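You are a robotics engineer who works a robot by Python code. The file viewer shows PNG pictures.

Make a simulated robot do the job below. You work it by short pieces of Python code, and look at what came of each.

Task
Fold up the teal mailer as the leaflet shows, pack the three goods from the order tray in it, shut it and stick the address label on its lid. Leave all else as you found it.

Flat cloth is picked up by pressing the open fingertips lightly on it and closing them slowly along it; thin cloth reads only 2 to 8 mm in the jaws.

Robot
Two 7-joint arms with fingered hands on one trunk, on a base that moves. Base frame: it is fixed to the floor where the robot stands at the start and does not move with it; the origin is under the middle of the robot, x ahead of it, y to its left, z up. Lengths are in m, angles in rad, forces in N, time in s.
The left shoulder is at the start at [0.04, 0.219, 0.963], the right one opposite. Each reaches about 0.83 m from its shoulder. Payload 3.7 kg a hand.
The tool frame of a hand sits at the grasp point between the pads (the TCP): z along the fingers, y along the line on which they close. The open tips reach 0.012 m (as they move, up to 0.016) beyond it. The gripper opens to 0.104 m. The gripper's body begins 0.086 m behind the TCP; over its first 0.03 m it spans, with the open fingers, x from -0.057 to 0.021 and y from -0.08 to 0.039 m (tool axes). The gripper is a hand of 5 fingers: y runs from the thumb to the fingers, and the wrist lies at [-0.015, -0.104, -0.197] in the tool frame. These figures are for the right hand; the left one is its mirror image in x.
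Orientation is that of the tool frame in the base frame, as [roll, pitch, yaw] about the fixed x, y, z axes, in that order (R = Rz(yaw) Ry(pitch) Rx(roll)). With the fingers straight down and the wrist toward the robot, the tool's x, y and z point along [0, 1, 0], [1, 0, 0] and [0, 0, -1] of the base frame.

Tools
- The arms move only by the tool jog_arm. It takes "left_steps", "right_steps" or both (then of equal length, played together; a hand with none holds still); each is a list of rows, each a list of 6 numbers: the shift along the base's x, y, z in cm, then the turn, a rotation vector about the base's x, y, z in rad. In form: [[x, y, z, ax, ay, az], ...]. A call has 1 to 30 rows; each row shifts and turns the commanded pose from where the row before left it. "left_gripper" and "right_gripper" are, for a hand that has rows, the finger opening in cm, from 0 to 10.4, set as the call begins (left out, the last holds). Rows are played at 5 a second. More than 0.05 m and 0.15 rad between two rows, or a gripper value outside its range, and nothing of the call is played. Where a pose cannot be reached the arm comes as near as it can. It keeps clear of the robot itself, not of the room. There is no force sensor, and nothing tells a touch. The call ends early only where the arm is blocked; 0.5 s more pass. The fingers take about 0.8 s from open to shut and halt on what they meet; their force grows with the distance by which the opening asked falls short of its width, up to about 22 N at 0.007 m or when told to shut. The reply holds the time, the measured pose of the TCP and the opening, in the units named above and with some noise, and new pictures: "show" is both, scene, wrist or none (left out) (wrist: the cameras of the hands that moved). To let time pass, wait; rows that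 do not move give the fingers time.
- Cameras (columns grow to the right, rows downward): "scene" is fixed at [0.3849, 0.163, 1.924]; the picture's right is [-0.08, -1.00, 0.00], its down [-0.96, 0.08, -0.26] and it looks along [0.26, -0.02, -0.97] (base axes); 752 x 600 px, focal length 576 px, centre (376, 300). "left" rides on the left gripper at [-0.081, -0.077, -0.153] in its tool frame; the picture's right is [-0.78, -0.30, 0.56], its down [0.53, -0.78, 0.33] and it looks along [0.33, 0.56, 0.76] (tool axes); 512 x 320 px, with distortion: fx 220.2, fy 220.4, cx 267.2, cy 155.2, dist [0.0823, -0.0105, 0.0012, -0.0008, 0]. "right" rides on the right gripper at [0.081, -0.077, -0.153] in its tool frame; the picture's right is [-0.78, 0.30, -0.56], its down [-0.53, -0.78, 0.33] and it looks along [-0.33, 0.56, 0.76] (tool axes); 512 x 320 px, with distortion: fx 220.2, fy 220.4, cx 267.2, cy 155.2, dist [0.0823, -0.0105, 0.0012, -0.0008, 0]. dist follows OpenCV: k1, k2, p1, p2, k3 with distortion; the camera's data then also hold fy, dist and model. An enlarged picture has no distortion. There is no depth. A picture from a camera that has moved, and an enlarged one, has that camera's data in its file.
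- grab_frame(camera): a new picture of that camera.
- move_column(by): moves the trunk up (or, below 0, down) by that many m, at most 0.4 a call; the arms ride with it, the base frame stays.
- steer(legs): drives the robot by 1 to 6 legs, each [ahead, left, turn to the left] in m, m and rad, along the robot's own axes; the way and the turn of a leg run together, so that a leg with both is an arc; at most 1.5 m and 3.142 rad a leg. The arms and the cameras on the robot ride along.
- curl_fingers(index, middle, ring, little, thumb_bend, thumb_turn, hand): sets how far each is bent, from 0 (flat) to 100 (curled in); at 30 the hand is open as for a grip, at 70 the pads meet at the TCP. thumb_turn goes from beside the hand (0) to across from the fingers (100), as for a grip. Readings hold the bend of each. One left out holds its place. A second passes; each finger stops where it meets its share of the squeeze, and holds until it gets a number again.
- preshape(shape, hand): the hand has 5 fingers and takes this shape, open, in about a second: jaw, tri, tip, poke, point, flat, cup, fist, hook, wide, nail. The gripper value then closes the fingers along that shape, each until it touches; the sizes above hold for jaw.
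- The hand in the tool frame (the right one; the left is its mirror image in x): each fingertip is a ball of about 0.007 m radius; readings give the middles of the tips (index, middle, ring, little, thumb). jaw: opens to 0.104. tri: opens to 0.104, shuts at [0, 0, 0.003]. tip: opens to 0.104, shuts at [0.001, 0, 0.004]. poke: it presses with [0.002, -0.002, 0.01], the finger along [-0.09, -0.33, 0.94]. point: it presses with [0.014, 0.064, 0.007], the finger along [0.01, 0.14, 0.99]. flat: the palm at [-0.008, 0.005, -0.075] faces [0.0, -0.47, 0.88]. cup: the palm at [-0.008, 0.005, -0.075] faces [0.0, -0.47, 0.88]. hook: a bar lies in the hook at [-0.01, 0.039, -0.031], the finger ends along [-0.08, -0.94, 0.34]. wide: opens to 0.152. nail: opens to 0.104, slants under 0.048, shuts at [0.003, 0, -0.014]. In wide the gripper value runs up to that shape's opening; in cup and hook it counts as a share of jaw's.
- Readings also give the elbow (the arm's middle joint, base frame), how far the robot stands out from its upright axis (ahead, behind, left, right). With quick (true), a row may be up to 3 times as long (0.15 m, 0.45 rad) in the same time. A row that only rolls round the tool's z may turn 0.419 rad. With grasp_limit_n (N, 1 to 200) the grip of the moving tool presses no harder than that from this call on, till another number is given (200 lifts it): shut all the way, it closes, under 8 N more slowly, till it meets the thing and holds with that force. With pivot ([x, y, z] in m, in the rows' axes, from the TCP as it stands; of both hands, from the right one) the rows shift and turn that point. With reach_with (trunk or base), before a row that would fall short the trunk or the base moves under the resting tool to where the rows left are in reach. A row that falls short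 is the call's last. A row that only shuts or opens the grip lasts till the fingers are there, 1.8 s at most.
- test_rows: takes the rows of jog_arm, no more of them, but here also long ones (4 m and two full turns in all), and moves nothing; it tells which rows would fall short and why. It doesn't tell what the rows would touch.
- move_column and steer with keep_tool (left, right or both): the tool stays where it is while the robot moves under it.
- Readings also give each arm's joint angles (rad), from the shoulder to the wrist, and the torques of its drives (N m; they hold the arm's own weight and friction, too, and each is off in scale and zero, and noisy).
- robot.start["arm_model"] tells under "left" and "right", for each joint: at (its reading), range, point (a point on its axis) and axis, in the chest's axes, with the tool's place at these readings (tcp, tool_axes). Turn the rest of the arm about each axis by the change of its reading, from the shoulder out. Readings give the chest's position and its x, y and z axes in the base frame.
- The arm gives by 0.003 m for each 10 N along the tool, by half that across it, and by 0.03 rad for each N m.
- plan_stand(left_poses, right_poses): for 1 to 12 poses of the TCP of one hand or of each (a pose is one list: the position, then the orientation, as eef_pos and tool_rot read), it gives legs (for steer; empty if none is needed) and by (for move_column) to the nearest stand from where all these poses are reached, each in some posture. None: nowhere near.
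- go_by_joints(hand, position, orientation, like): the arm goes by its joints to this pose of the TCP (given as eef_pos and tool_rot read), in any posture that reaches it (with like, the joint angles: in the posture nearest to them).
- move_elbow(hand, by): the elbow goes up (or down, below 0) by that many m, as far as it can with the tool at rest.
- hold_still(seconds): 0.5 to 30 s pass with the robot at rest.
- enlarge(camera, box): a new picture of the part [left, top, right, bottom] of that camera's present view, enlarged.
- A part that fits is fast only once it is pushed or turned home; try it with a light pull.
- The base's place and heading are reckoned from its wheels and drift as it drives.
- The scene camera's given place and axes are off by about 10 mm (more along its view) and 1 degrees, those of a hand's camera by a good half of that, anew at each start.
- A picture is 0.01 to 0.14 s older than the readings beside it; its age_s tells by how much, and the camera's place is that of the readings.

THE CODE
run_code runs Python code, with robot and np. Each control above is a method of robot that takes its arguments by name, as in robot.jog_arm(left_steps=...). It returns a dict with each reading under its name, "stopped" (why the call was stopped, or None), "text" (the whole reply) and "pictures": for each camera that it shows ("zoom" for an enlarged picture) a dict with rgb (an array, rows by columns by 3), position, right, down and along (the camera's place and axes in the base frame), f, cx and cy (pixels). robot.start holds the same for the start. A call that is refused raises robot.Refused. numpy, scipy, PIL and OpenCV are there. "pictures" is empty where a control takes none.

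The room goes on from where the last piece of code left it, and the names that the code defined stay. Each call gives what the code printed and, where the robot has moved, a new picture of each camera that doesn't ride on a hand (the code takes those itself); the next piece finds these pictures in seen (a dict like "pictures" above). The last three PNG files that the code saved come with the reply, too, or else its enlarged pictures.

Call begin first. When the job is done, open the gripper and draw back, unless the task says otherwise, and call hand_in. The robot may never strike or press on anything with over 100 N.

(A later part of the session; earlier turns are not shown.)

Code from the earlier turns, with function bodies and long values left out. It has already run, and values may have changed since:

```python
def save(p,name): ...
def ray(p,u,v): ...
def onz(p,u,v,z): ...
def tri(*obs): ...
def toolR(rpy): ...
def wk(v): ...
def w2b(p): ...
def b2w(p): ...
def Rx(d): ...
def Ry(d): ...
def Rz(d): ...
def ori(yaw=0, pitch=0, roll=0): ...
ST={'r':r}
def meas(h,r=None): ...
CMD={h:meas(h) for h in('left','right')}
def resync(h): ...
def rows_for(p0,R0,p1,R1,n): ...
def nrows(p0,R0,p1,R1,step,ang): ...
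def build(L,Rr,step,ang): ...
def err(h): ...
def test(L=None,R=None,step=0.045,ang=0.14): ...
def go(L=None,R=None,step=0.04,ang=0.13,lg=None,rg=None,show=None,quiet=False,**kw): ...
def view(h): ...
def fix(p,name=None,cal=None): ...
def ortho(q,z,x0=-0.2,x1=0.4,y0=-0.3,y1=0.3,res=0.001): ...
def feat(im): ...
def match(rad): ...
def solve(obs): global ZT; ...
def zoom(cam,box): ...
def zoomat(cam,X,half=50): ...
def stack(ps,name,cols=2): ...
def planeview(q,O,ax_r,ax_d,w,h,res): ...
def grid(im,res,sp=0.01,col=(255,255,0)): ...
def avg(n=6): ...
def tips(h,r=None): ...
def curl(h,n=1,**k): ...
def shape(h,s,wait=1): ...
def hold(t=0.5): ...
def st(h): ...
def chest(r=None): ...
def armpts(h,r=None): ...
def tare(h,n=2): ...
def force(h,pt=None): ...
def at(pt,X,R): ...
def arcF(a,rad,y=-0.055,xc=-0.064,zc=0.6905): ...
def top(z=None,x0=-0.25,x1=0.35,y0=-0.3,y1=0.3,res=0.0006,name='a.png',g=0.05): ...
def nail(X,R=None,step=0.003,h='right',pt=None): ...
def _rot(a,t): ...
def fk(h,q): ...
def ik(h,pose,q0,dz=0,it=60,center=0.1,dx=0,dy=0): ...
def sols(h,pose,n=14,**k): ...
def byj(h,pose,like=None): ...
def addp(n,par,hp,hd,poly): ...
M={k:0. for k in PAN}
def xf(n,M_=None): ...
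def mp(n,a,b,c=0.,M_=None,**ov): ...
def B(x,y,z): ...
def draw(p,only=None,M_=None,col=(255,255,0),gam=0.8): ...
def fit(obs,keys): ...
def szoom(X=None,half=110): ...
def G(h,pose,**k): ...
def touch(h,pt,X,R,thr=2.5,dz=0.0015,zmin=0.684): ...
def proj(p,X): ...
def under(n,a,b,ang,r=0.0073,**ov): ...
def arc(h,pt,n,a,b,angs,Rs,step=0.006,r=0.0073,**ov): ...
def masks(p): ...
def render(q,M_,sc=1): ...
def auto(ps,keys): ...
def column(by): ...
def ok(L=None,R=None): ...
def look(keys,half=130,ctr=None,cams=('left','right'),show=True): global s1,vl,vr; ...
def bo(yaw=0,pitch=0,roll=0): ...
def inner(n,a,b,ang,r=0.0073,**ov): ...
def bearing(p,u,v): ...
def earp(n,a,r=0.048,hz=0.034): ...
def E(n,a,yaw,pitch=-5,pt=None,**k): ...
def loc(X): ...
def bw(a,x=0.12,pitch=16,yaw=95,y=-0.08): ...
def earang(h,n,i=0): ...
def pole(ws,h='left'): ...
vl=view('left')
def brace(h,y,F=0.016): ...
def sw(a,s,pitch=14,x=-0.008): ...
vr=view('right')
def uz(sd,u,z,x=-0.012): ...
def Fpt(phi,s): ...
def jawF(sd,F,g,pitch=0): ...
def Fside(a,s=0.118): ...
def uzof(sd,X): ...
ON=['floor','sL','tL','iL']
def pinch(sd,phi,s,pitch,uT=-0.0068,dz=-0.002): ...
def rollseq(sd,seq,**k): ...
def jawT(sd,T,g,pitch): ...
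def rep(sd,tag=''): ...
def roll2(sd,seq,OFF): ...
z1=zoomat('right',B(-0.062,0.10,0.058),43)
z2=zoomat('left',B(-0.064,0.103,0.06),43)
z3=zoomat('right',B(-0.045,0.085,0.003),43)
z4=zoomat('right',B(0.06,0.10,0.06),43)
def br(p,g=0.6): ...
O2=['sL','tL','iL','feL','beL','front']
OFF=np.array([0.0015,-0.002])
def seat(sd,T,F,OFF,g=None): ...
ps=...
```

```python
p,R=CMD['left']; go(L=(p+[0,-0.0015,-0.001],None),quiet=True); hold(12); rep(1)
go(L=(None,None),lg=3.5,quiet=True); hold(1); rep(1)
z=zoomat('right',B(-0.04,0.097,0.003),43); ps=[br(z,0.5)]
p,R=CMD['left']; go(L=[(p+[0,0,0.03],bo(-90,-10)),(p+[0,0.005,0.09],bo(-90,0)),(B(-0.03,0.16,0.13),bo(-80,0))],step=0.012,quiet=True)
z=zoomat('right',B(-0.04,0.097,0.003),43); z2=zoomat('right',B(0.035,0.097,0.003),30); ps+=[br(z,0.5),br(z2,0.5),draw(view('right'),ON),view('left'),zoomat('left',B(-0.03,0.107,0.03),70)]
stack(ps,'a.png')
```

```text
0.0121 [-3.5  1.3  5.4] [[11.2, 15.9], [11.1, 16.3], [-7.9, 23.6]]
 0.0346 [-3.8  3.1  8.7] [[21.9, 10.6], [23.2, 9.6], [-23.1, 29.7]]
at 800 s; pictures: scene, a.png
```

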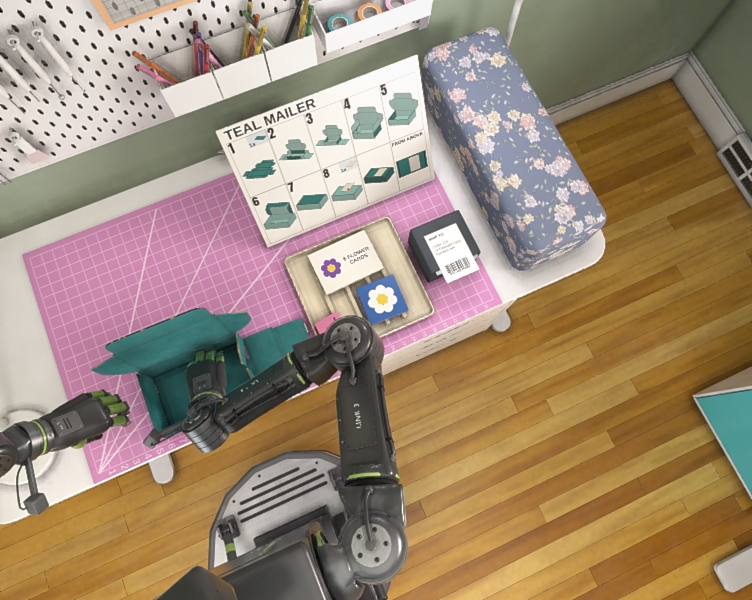

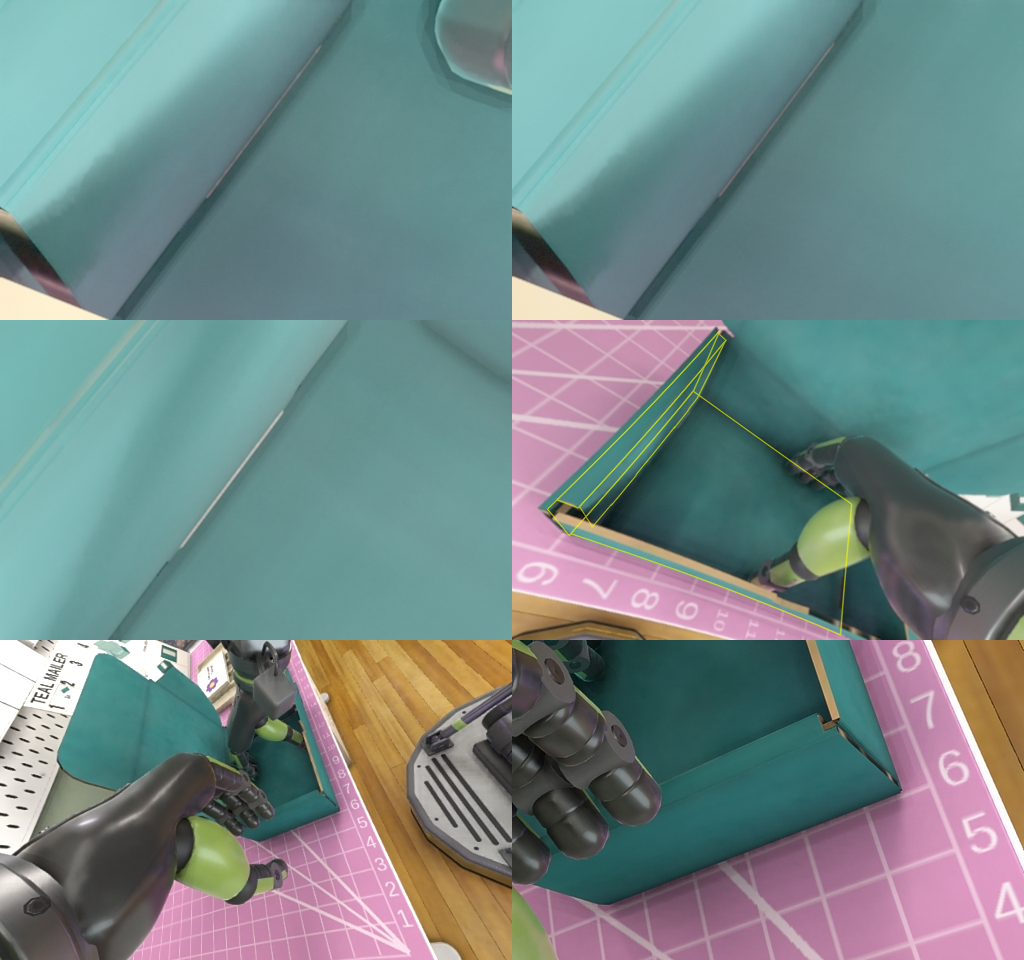

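```python
p,R=CMD['right']; go(R=(p+[0,0,0.018],None),step=0.006,quiet=True); go(R=(None,None),rg=6.0,quiet=True)
go(R=[(B(-0.012,-0.012,0.10),bo(0,0)),(B(-0.04,-0.2,0.15),bo(50,5)),(B(-0.04,-0.3,0.13),bo(78,10))],step=0.03,quiet=True)
robot.curl_fingers(hand='right',index=0,middle=0,ring=0,little=12,thumb_bend=0,thumb_turn=0); hold(6); print(ST['r']['right_fingertips'])
M['back']=90; look(['x','y','yaw','back','wR'],show=False)
w=[(B(-0.05,0.05,0.12),bo(-40,0)),(B(-0.066,-0.035,0.10),bo(0,0))]; ok(L=w+[(B(-0.066,-0.035,0.036),bo(0,0))])
go(L=w,lg=6.0,quiet=True); go(L=(B(-0.066,-0.035,0.036),bo(0,0)),step=0.015,quiet=True)
go(L=(None,None),lg=0,grasp_limit_n=18); hold(0.5); PB=CMD['left']
go(L=(PB[0]+[0,0.012,0.032],Rx(-11)@PB[1]),step=0.005,ang=0.03)
go(L=(PB[0]+[0,0.04,0.032],Rx(-11)@PB[1]),step=0.005,ang=0.03)
M.update(px=-9,z=0.022,py=5,y=M['y']+0.033); look(['x','y','z','px','py','yaw']); print(mp('iR',-0.06,-0.2375),mp('iR',0.06,-0.2375))
```

```text
[[0.0124, 0.0991, -0.027], [-0.01, 0.1056, -0.0205], [-0.0316, 0.0989, -0.0243], [-0.0484, 0.07, -0.0282], [0.1068, -0.0469, -0.091]]
{'x': -0.0666, 'y': -0.0194, 'yaw': -0.9128, 'back': 87.6586, 'wR': 9.7969}
every row is in reach
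left [-0.1324 -0.0508  0.7302] err [0.7 2.5 1. ] [ 0.2 -0.1  0.1] open 0.0001
left [-0.1328 -0.0398  0.7631] err [0.3 1.5 1.9] [-0.  -0.1 -0.1] open 0.0001
left [-0.1315 -0.0114  0.7629] err [1.6 1.9 1.7] [-0.  -0.1 -0.1] open 0.0001
{'x': -0.0758, 'y': 0.0205, 'z': 0.0237, 'px': -8.0303, 'py': 6.9396, 'yaw': 7.533}
[-0.1001 -0.22    0.757 ] [ 0.018  -0.2044  0.7425]
at 825 s; pictures: scene, b.png, a.png
```

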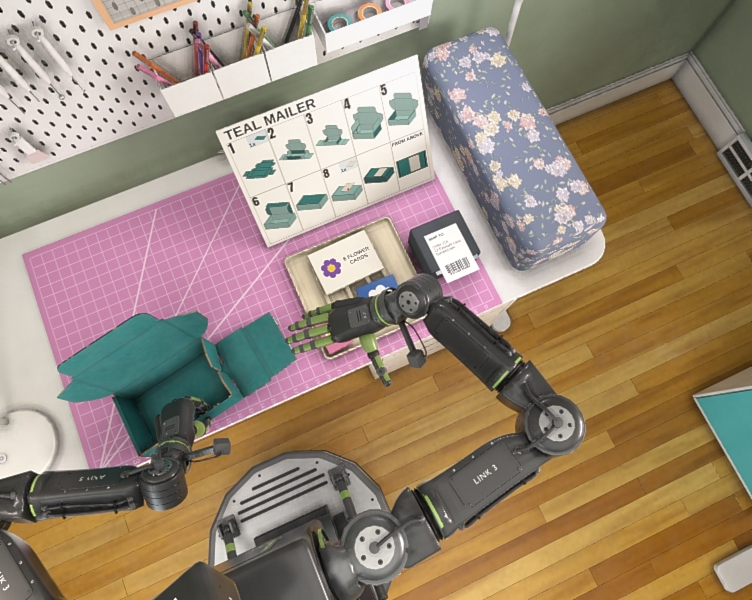

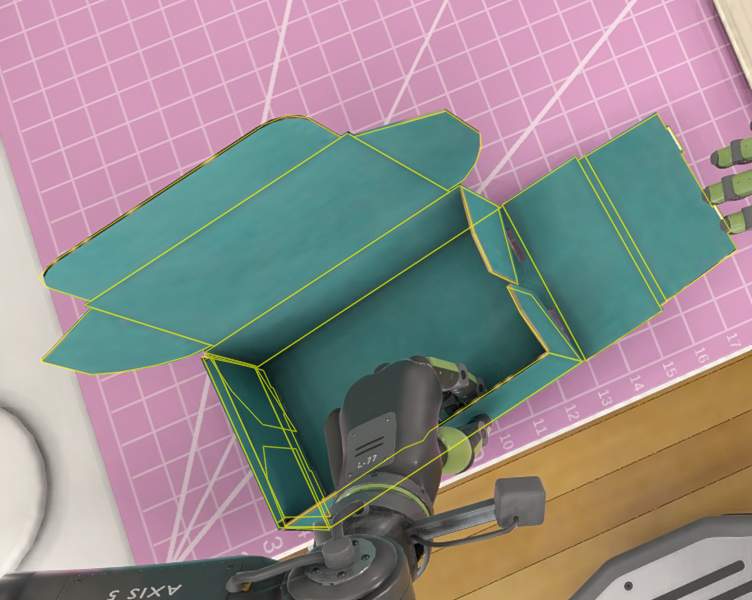

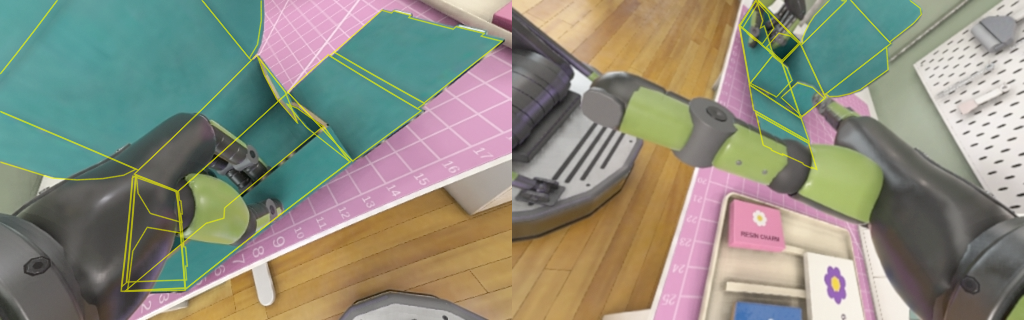

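```python
p,R=CMD['left']; go(L=(p,Rz(-7)@R),ang=0.02,quiet=True); M.update(yaw=1,y=0.015,x=-0.072); look(['x','y','z','px','py','yaw'],show=False); print(mp('iR',-0.06,-0.2375),mp('iR',0.06,-0.2375))
IX=np.array([0.0113,0.096,-0.0242]); ye=mp('iR',-0.04,-0.2375)[1]; xe=M['x']-0.03
w=[at(IX,[xe,ye-0.03,0.77],ori(85,12)),at(IX,[xe,ye-0.025,0.727],ori(85,12)),at(IX,[xe,ye+0.015,0.711],ori(86,13)),at(IX,[xe,ye+0.06,0.708],ori(88,14))]
ok(R=w); go(R=w[:2],step=0.015,quiet=True); tare('right'); go(R=w[2:],step=0.008); print(force('right',IX))
p,R=CMD['left']; go(L=([p[0],p[1]-0.008,PB[0][2]+0.003],Rz(-5)@PB[1]),step=0.005,ang=0.03,quiet=True)
go(L=(None,None),lg=6.0,grasp_limit_n=200,quiet=True); hold(0.5)
p,R=CMD['left']; go(L=(p+[0,0,0.07],None),step=0.02,quiet=True)
M.update(z=0.005,px=-3,py=0,sR=10); look(['x','y','yaw','px','z','sR'])
```

```text
{'x': -0.0767, 'y': 0.0235, 'z': 0.0198, 'px': -5.2303, 'py': 10.0004, 'yaw': 6.5012}
[-0.1049 -0.2178  0.7447] [ 0.0125 -0.2044  0.7238]
every row is in reach
right [-0.1008 -0.2442  0.6583] err [-2.4 -1.1 -3. ] [0.3 0.2 0.1] open 0.1695
[-0.2456 -1.7525  1.1227]
{'x': -0.0717, 'y': 0.0232, 'yaw': 7.5931, 'px': -6.1512, 'z': 0.0106, 'sR': 6.6076}
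at 839 s; pictures: scene, b.png, a.png
```

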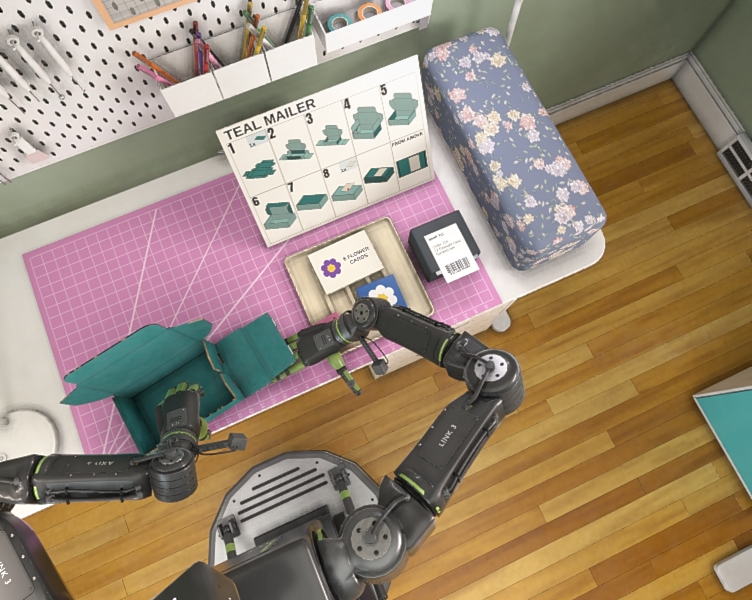

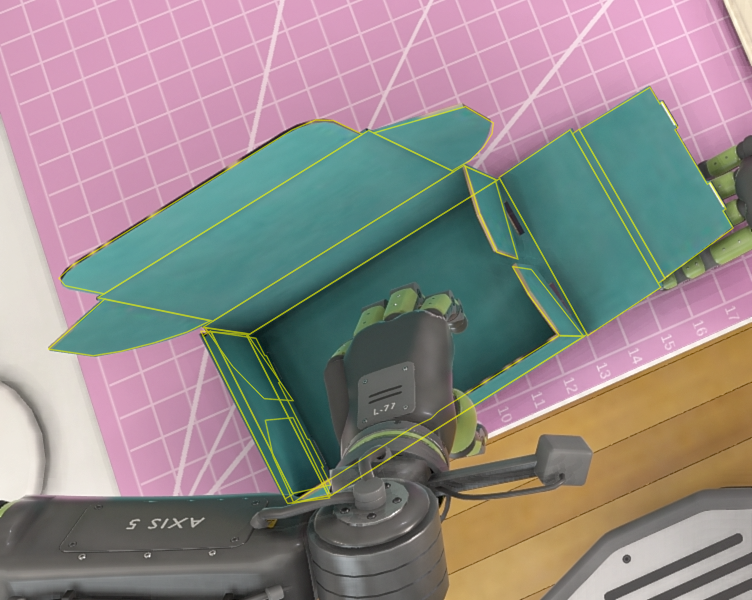

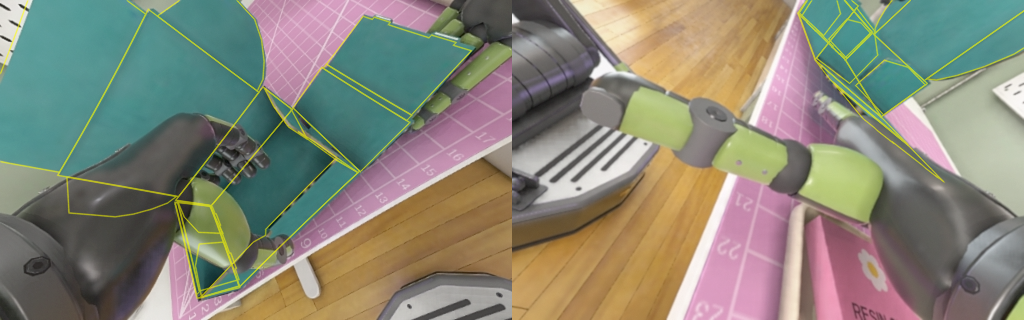

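```python
M.update(z=0,px=0,py=0,y=0.026)
ok(L=[(B(-0.012,0.012,0.11),bo(0,-3)),(B(-0.003,0.012,0.018),None)])
go(L=(B(-0.012,0.012,0.11),bo(0,-3)),step=0.02,quiet=True)
brace('left',0.012)
M.update(back=86,sR=17); look(['x','y','yaw','back','sR']); print(loc(tips('left')),loc(tips('right')),ST['r']['left_joint angles'])
```

```text
every row is in reach
left [-0.0696  0.0376  0.707 ] err [ 3.7 -0.3 13.8] [ 0.2 -2.6 -0.1] open 0.0938
[-1.7429  2.1519 20.7108]
{'x': -0.0661, 'y': 0.0253, 'yaw': 6.5737, 'back': 87.371, 'sR': 27.2308}
[[ 0.0494  0.0072  0.0087]
 [ 0.0487  0.0249  0.0102]
 [ 0.0514  0.041   0.0125]
 [ 0.049   0.0566  0.0295]
 [-0.0562  0.0122  0.0114]] [[-0.065  -0.1735  0.0186]
 [-0.0423 -0.1661  0.0186]
 [-0.0205 -0.179   0.0156]
 [-0.0091 -0.2114  0.0103]
 [-0.1814 -0.3159  0.0434]] [1.342, 0.471, -1.763, 2.091, 0.628, -1.585, 1.848]
at 846 s; pictures: scene, b.png, a.png
```

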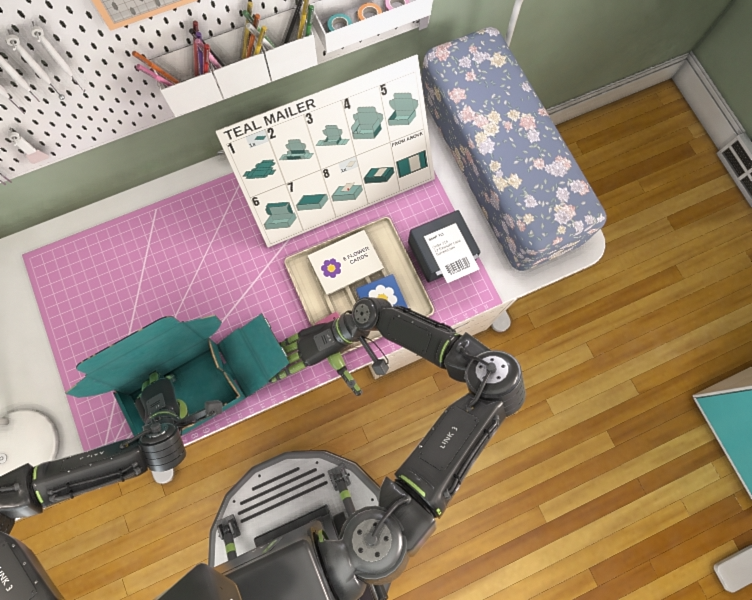

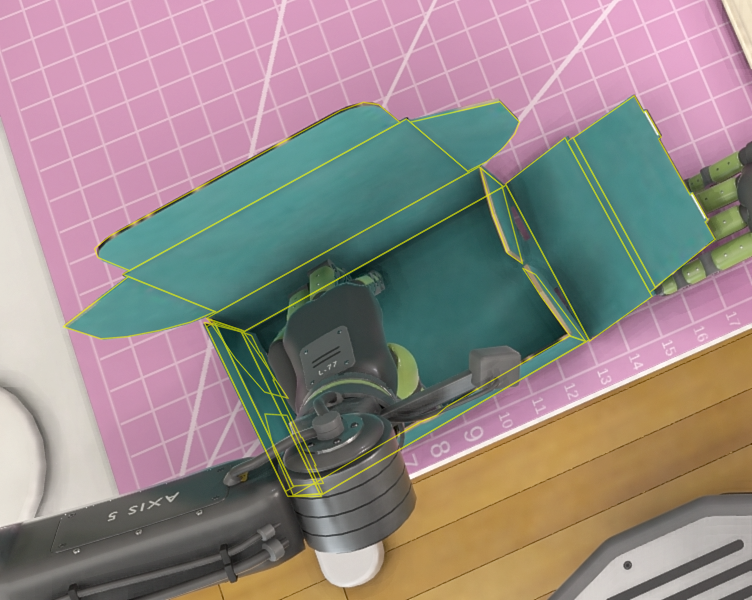

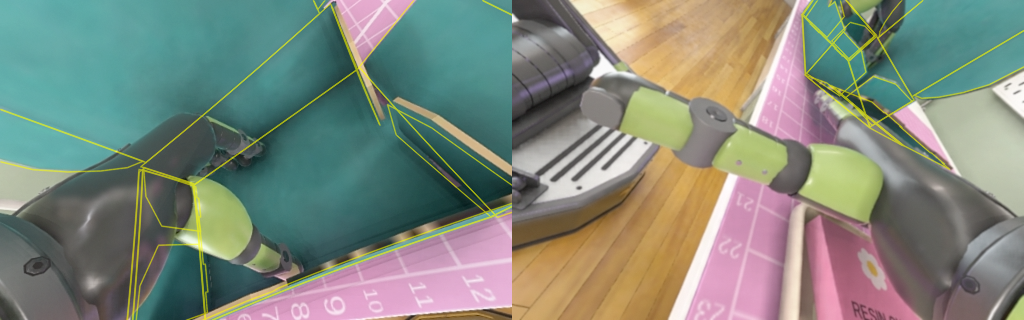

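```python
p,R=CMD['left']; pt=np.array([0.011,0.052,0.004]); go(L=at(pt,p+R@pt+Rz(M['yaw'])@[0.002,0,0],Rz(M['yaw'])@Ry(2)@Rz(-M['yaw'])@R),quiet=True); print(force('left'))
RMF=np.array([-0.0105,0.106,-0.0197])
def sw(a,s,pitch=14,x=-0.008): return at(RMF,mp('sR',x,-(0.1068+s),-0.009,sR=a),bo(88,pitch))
w=[sw(26,0.062,x=-0.025),sw(33,0.058,x=-0.012),sw(44,0.056),sw(55,0.054),sw(64,0.053)]; w2=[sw(72,0.053),sw(80,0.053),sw(86,0.053),sw(92,0.053)]
ok(R=w+w2); go(R=w,step=0.006); M.update(sR=62,back=85); look(['x','y','yaw','back','sR','wR'],half=100,ctr=B(0.02,-0.06,0.07))
print(loc(mp('wR',0.188,-0.1505,0.00075)),loc(mp('wR',0.165,-0.138,0.00075)),loc(mp('wR',0.145,-0.12,0.00075)))
```

```text
[-4.2927  3.5011 23.3972]
every row is in reach
right [-0.0628 -0.2132  0.6918] err [-2.  -1.8 -0.3] [ 0.1  0.  -0.2] open 0.1687
{'x': -0.0624, 'y': 0.025, 'yaw': 7.4239, 'back': 85.5968, 'sR': 67.6217, 'wR': 6.7515}
[ 0.0708 -0.15    0.1217] [ 0.0697 -0.1376  0.0987] [ 0.0696 -0.1197  0.0786]
at 850 s; pictures: scene, b.png, a.png
```

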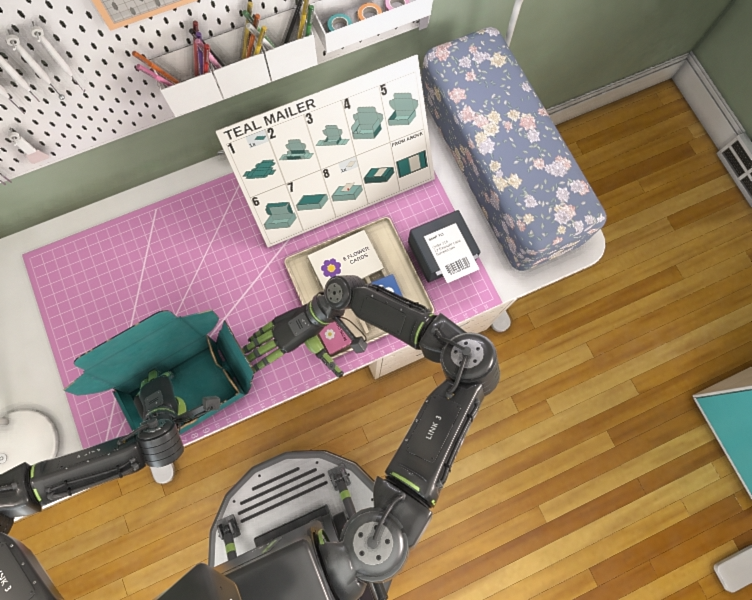

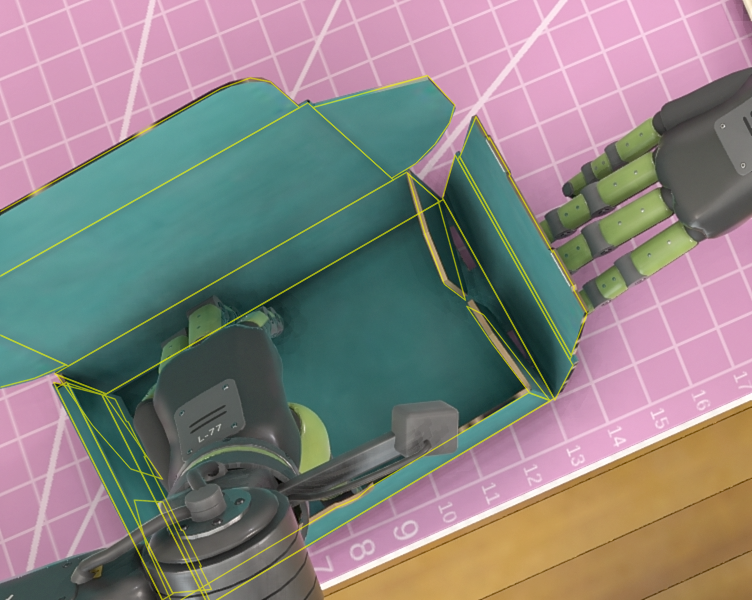

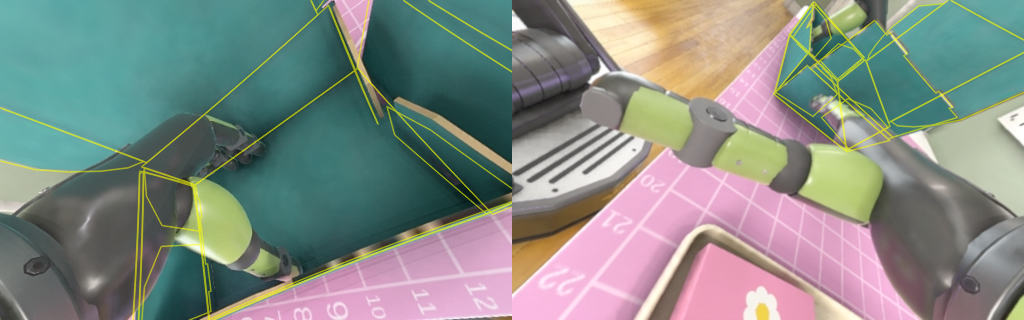

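```python
M.update(beR=98,feR=94)
go(R=[sw(74,0.053),sw(82,0.053),sw(87,0.053),sw(91,0.053)],step=0.005); print(force('right',RMF),loc(tips('right'))[:3]); M['sR']=90
ON=['floor','sR','tR','iR']; ps=[draw(view('left'),ON),draw(view('right'),ON)]
hold(12)
go(R=[sw(a,0.053) for a in (80,68,55,45)],step=0.008,quiet=True)
go(R=[at(RMF,B(-0.015,-0.19,0.048),bo(85,14)),at(RMF,B(-0.03,-0.235,0.09),bo(80,8))],step=0.015,quiet=True)
go(R=(B(-0.03,-0.26,0.14),bo(85,0)),step=0.02,quiet=True)
shape('right','jaw',2); go(R=(None,None),rg=7.0,quiet=True); hold(1); print(ST['r']['right_fingertips'])
M['sR']=69; look(['x','y','yaw','sR'],ctr=B(0,-0.08,0.05),half=100); stack(ps+[draw(vl),draw(vr)],'a.png')
```

```text
right [-0.0613 -0.1922  0.7014] err [-4.6 -3.6 -0.2] [0.5 0.  0.3] open 0.1686
[-2.9578 -7.7031 -0.7951] [[-0.0346 -0.1284  0.0556]
 [-0.0179 -0.1155  0.0594]
 [ 0.0091 -0.1265  0.0589]]
right jaw [32.0, 30.0, 30.0, 31.0, 30.0, 97.0] [[0.0058, 0.0578, 0.0027], [-0.0105, 0.0592, 0.0045], [-0.0275, 0.06, -0.0004], [-0.0421, 0.0567, -0.0191], [0.0006, -0.0599, 0.0022]]
[[0.0057, 0.0415, 0.0042], [-0.0118, 0.0422, 0.0038], [-0.027, 0.0429, -0.0001], [-0.0418, 0.0442, -0.0123], [0.0001, -0.0425, 0.0031]]
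{'x': -0.0625, 'y': 0.0268, 'yaw': 6.5151, 'sR': 68.3432}
at 876 s; pictures: scene, b.png, a.png
```

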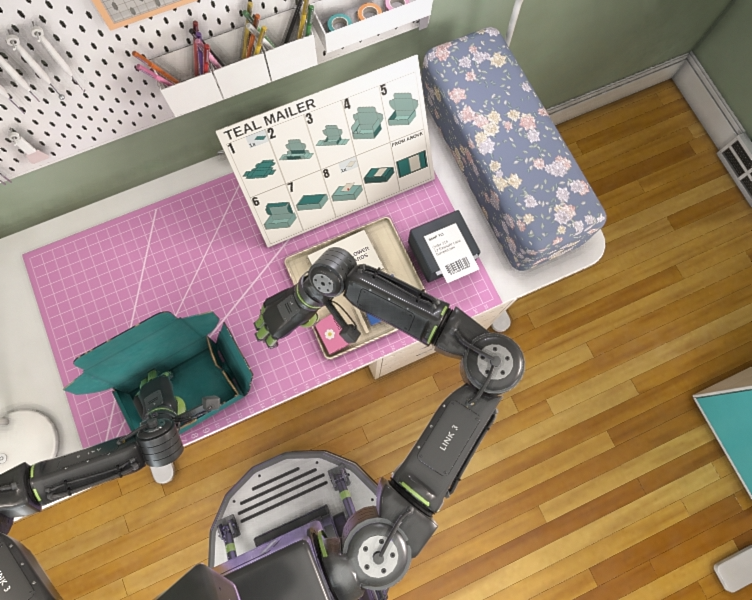

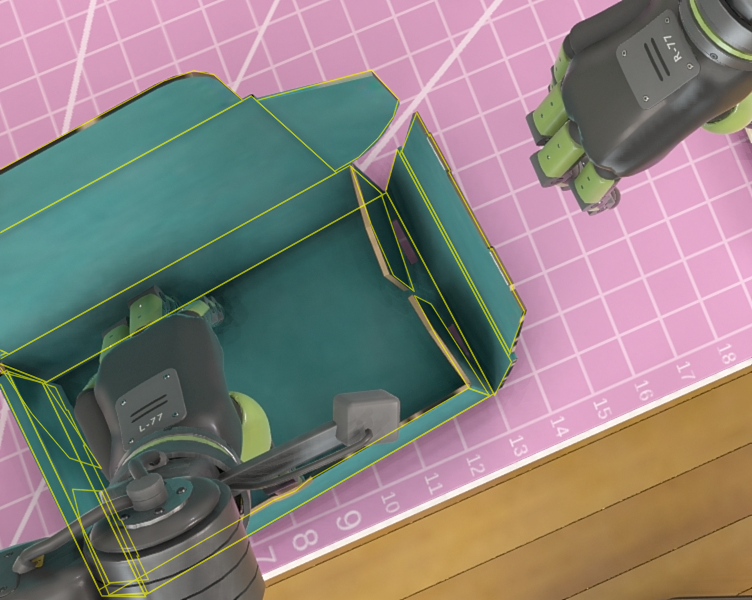

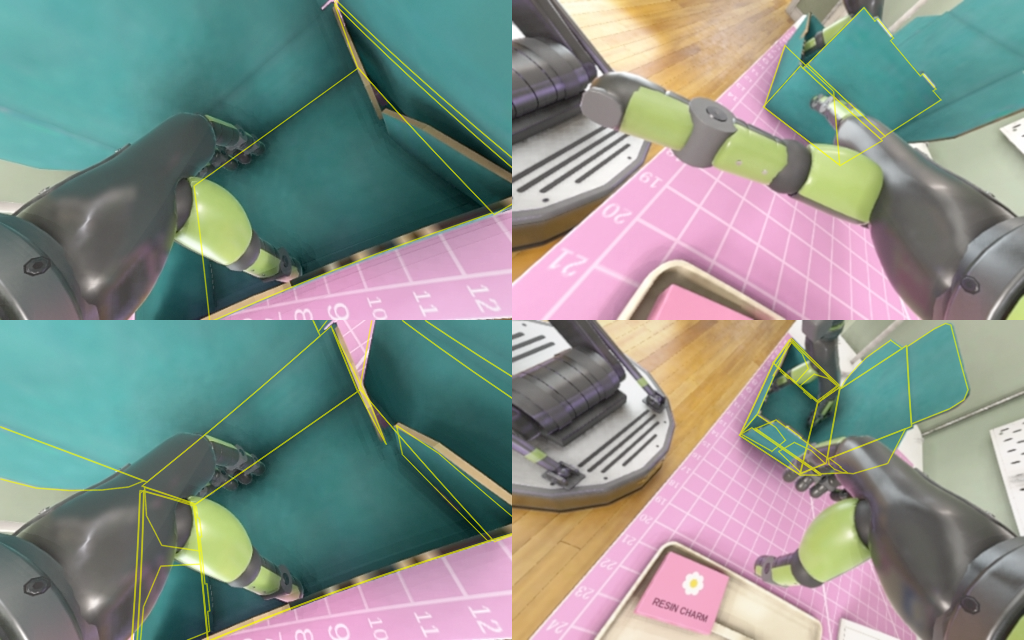

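```python
sd=-1; OF=np.array([0.002,0.0])
w0=[jawF(sd,Fside(60)+[-0.01,0.01],7),jawF(sd,Fside(62),7)]
w1=[jawF(sd,Fside(a)+OF,7) for a in(72,81,90)]+[jawF(sd,Fpt(p,0.048)+OF,7) for p in(10,20,32,45)]
w2=[jawF(sd,Fpt(p,0.048)+OF,7,q) for p,q in((57,4),(70,10),(82,18),(92,25))]
ok(R=w0+w1+w2)
go(R=w0,step=0.015,quiet=True); tare('right')
go(R=w1,step=0.007); rep(sd,45); M.update(sR=90,tR=22,iR=22); ps=[draw(view('left'),ON),draw(view('right'),ON)]
go(R=w2,step=0.007,ang=0.05); rep(sd,92); M.update(tR=48,iR=42)
for g in (6.1,5.2):
    go(R=jawF(sd,Fpt(92,0.048)+OF,g,25),rg=g,step=0.005,quiet=True); hold(0.5); rep(sd,g)
ps+=[draw(view('left'),ON),draw(view('right'),ON)]; stack(ps,'a.png')
```

```text
every row is in reach
right [-0.0633 -0.092   0.8054] err [-2.1 -1.8 -0.4] [ 0.3 -0.1 -0.1] open 0.0689
45 0.0689 [-0.6 -2.1  1.2] [[29.6, 107.5], [31.1, 108.7], [-53.6, 108.9]]
right [-0.0663 -0.0658  0.7496] err [-2.3  0.2 -3.4] [ 0.3 -0.2  0. ] open 0.0708
92 0.0708 [ 1.4 -0.3  0.4] [[54.4, 69.7], [56.7, 71.1], [-21.8, 35.5]]
6.1 0.0621 [ 1.4 -1.   0.7] [[53.9, 74.0], [52.6, 72.5], [-16.9, 41.4]]
5.2 0.0523 [ 1.3 -3.7 -0. ] [[49.6, 71.9], [51.8, 73.0], [-10.5, 44.7]]
at 888 s; pictures: scene, a.png
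```

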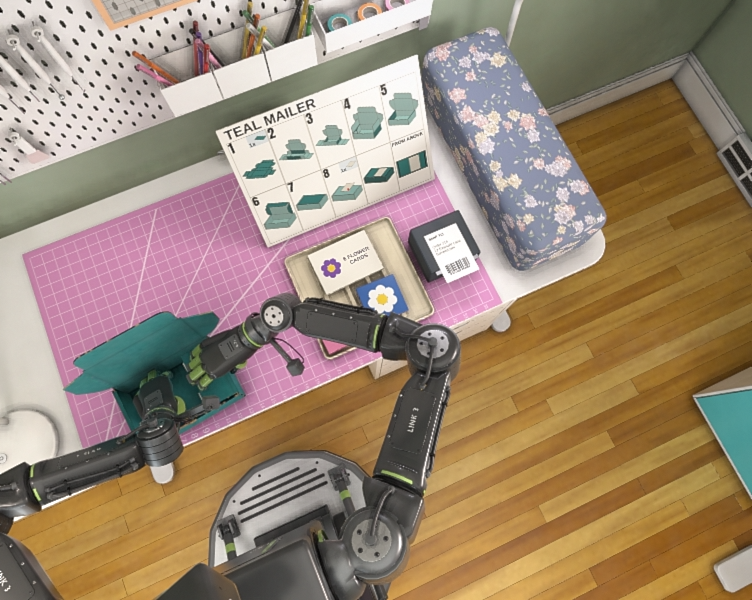

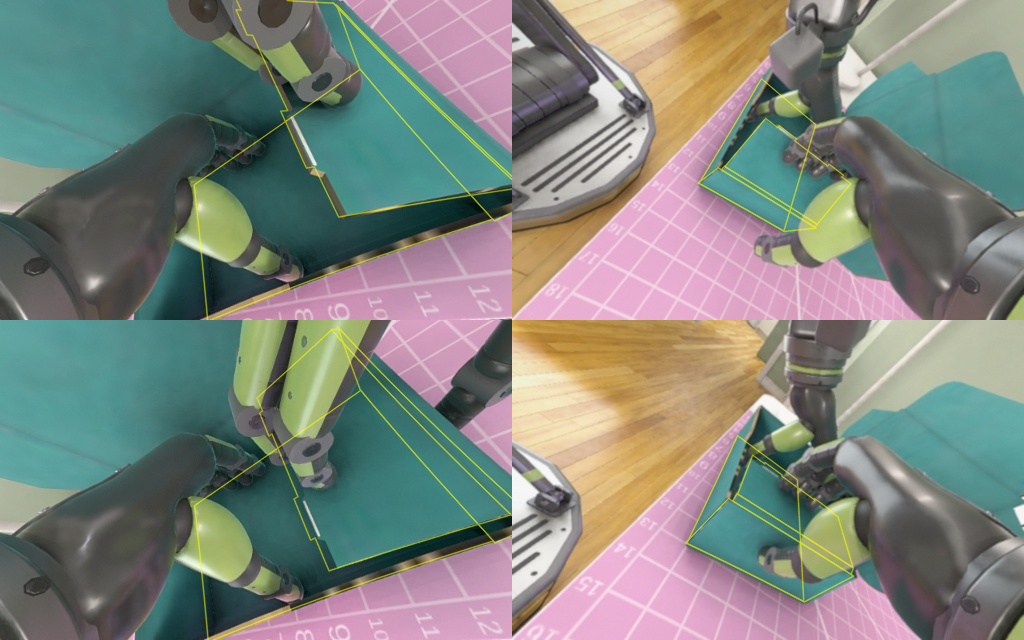

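```python
OFF=np.array([0.0035,0.0])
roll2(-1,[(103,0.049,0.046),(115,0.050,0.046),(127,0.050,0.044),(137,0.050,0.041)],OFF); M.update(tR=80,iR=57); ps=[draw(view('left'),ON),draw(view('right'),ON)]
assert abs(force('right')[2])<12
roll2(-1,[(146,0.051,0.036),(154,0.051,0.031),(161,0.052,0.027)],OFF); M.update(tR=103,iR=57); ps+=[draw(view('left'),ON),draw(view('right'),ON)]; stack(ps,'a.png')
```

```text
(103, np.float64(5.02), 17) 0.05 [ 0.4 -5.5  3.8] [[55.6, 62.3], [56.4, 62.1], [-7.8, 44.0]]
(115, np.float64(4.75), 7) 0.048 [-0.5 -3.9  3.8] [[52.8, 50.5], [55.7, 52.0], [-9.5, 45.0]]
(127, np.float64(4.35), -1) 0.0457 [-1.9 -4.1  3.9] [[50.4, 42.7], [51.8, 43.5], [-7.7, 44.6]]
(137, np.float64(3.93), -7) 0.0418 [-2.1 -4.2  5.5] [[45.8, 35.1], [48.0, 34.3], [-10.5, 42.0]]
(146, np.float64(3.5), -10) 0.0338 [-1.7 -7.4  8.2] [[35.7, 29.4], [37.2, 29.2], [-8.8, 37.8]]
(154, np.float64(2.96), -11) 0.0275 [-1.  -9.6  8.4] [[29.1, 26.3], [30.6, 26.3], [-3.1, 32.6]]
(161, np.float64(2.48), -13) 0.0275 [-2.5 -4.6  9.2] [[30.5, 20.6], [31.6, 19.9], [-3.9, 29.0]]
at 896 s; pictures: scene, a.png
```

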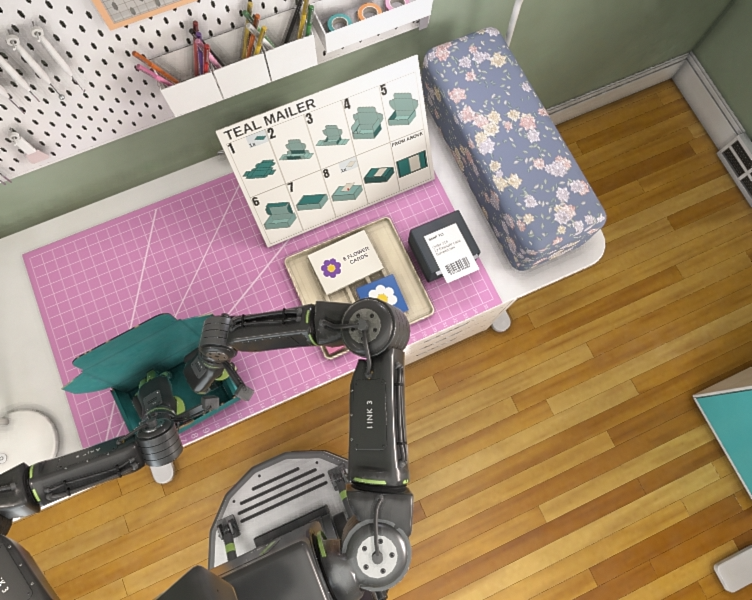

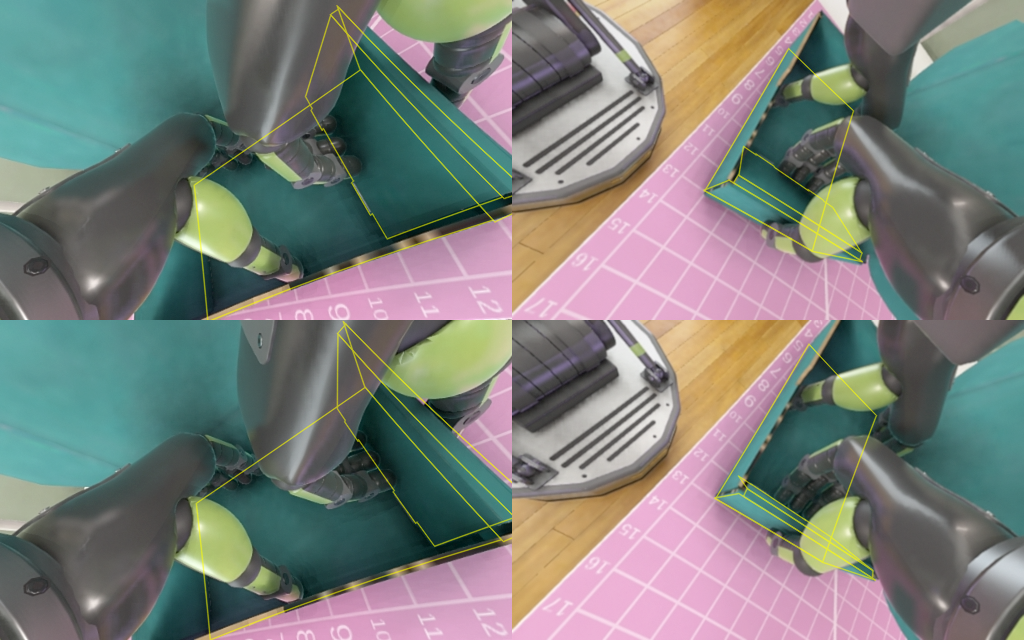

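```python
OFF=np.array([0.0035,-0.001]); ps=[]
seat(-1,(-0.0075,0.024),(0.031,0.013),OFF); ps.append(zoomat('left',B(-0.035,-0.09,0.015),70))
for uF in (0.026,0.020,0.014):
    seat(-1,(-0.0075,0.021),(uF,0.012),OFF,g=0); ps.append(zoomat('left',B(-0.035,-0.09,0.015),70))
    if abs(force('right')[1])>16: break
hold(1); rep(-1)
z=zoomat('left',B(-0.04,-0.097,0.003),43); ps+=[br(z,0.5)]
stack(ps,'a.png')
```

```text
(2.58, -16) 0.0266 [-1.2 -0.2  3.5] [[33.6, 10.4], [33.8, 10.8], [-6.7, 23.2]]
(2.05, -15) 0.0181 [-0.5 -8.7  6.4] [[20.1, 11.0], [21.8, 10.6], [-3.1, 19.2]]
(1.47, -18) 0.013 [-0.5 -7.5  6.5] [[14.4, 13.9], [15.4, 13.9], [-4.1, 20.0]]
(0.91, -23) 0.0126 [-1.2 -2.1  6.4] [[14.3, 12.8], [14.7, 13.0], [-4.4, 20.4]]
 0.0135 [-1.2 -2.2  5.9] [[15.3, 11.9], [14.6, 13.6], [-4.3, 21.2]]
at 903 s; pictures: scene, a.png
```

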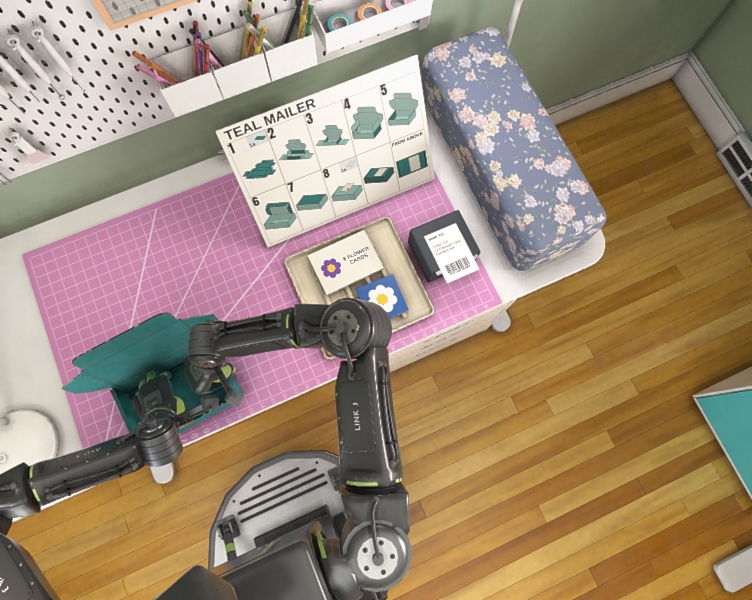

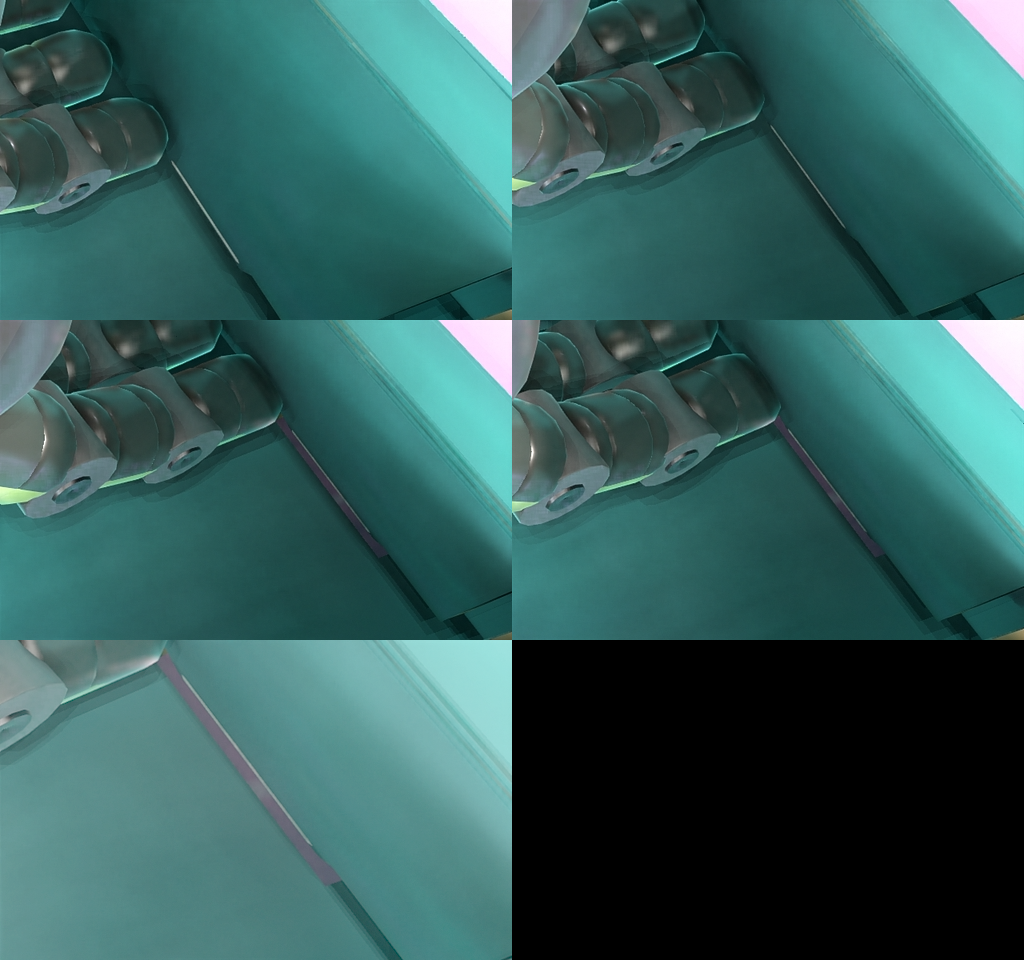

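```python
hold(12)
p,R=CMD['right']; go(R=(p+[0,0,0.002],None),rg=3.5,quiet=True); hold(1)
p,R=CMD['right']; go(R=[(p+[0,0,0.03],bo(90,-10)),(p+[0,-0.005,0.09],bo(90,0)),(B(-0.03,-0.18,0.14),bo(70,0))],step=0.012,quiet=True)
z=zoomat('left',B(-0.04,-0.097,0.003),43); z2=zoomat('left',B(0.035,-0.097,0.003),30); ps=[br(z,0.5),br(z2,0.5)]
p,R=CMD['left']; go(L=(p+[0,0,0.018],None),step=0.006,quiet=True); go(L=(None,None),lg=6.0,quiet=True)
go(L=[(B(-0.012,0.012,0.10),bo(0,0)),([-0.12,0.21,0.86],ori(-35,0))],step=0.03,quiet=True)
go(R=([-0.12,-0.36,0.88],ori(10,0)),quiet=True)
M.update(tR=90,iR=90,beR=90,feR=90,beL=90,feL=90,back=88); look(['x','y','yaw','back','lid','wR'],half=100); stack(ps+[draw(vl),vr],'a.png')
```

```text
{'x': -0.0642, 'y': 0.0275, 'yaw': 5.9532, 'back': 86.3881, 'lid': -2.3677, 'wR': 9.383}
at 927 s; pictures: scene, b.png, a.png
```

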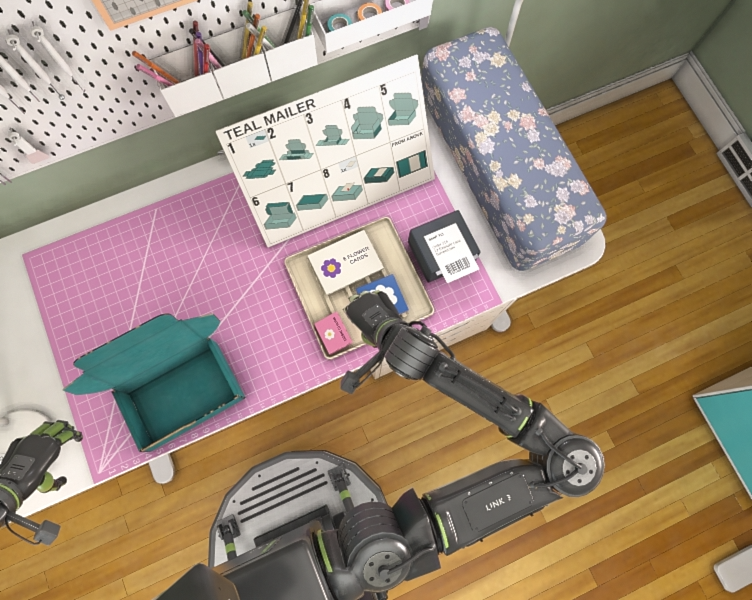

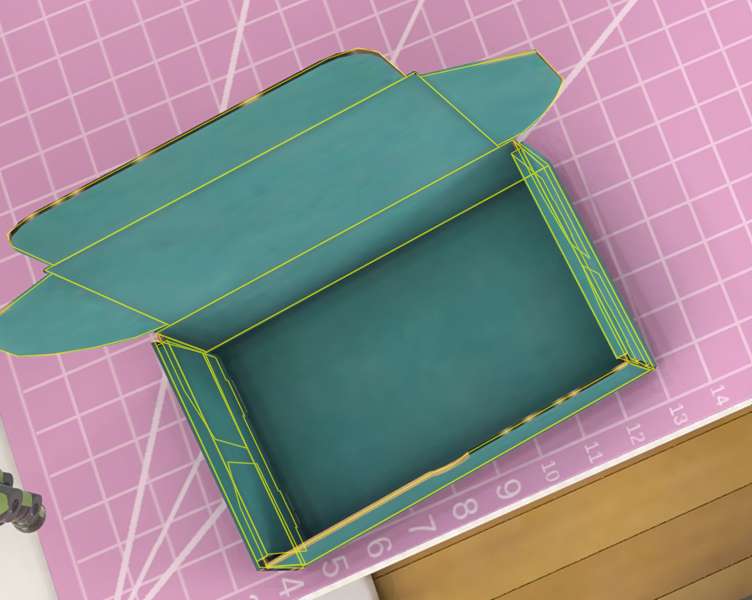

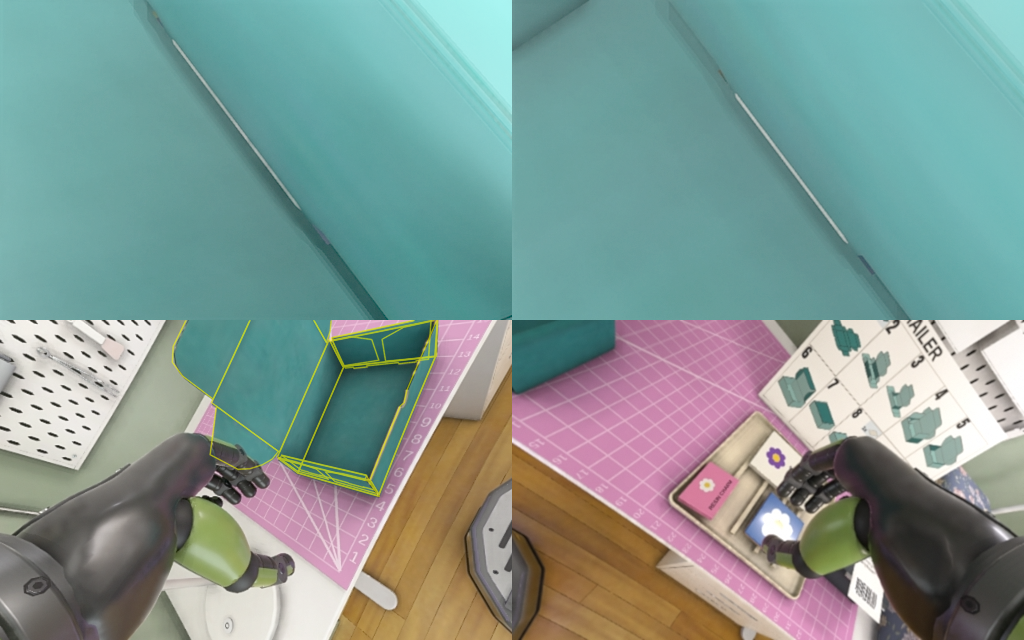

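```python
w=([-0.10,-0.50,0.80],ori(0,5)); ok(R=w); go(R=w)
ga=view('right'); za=zoomat('right',[-0.03,-0.36,0.71],110)
w=([-0.02,-0.50,0.81],ori(70,25)); ok(R=w); go(R=w)
gb=view('right'); zb=zoomat('right',[0.0,-0.37,0.71],110)
w=([-0.18,-0.45,0.9],ori(-20,0)); ok(R=w); go(R=w)
zs=zoom('scene',[280,210,440,370]); zl=zoom('scene',[385,190,510,300])
stack([ga,za,gb,zb],'a.png'); save(zs,'b.png'); save(zl,'c.png')
```

```text
every row is in reach
right [-0.0999 -0.5022  0.7978] err [ 0.1 -2.2 -2.2] [ 0.2 -0.1  0. ] open 0.0363
every row is in reach
right [-0.0183 -0.5025  0.8076] err [ 1.7 -2.5 -2.4] [0.3 0.2 0.1] open 0.0363
every row is in reach
right [-0.1819 -0.4521  0.8957] err [-1.9 -2.1 -4.3] [ 0.  -0.3  0.3] open 0.0363
at 936 s; pictures: scene, a.png, b.png, c.png
```

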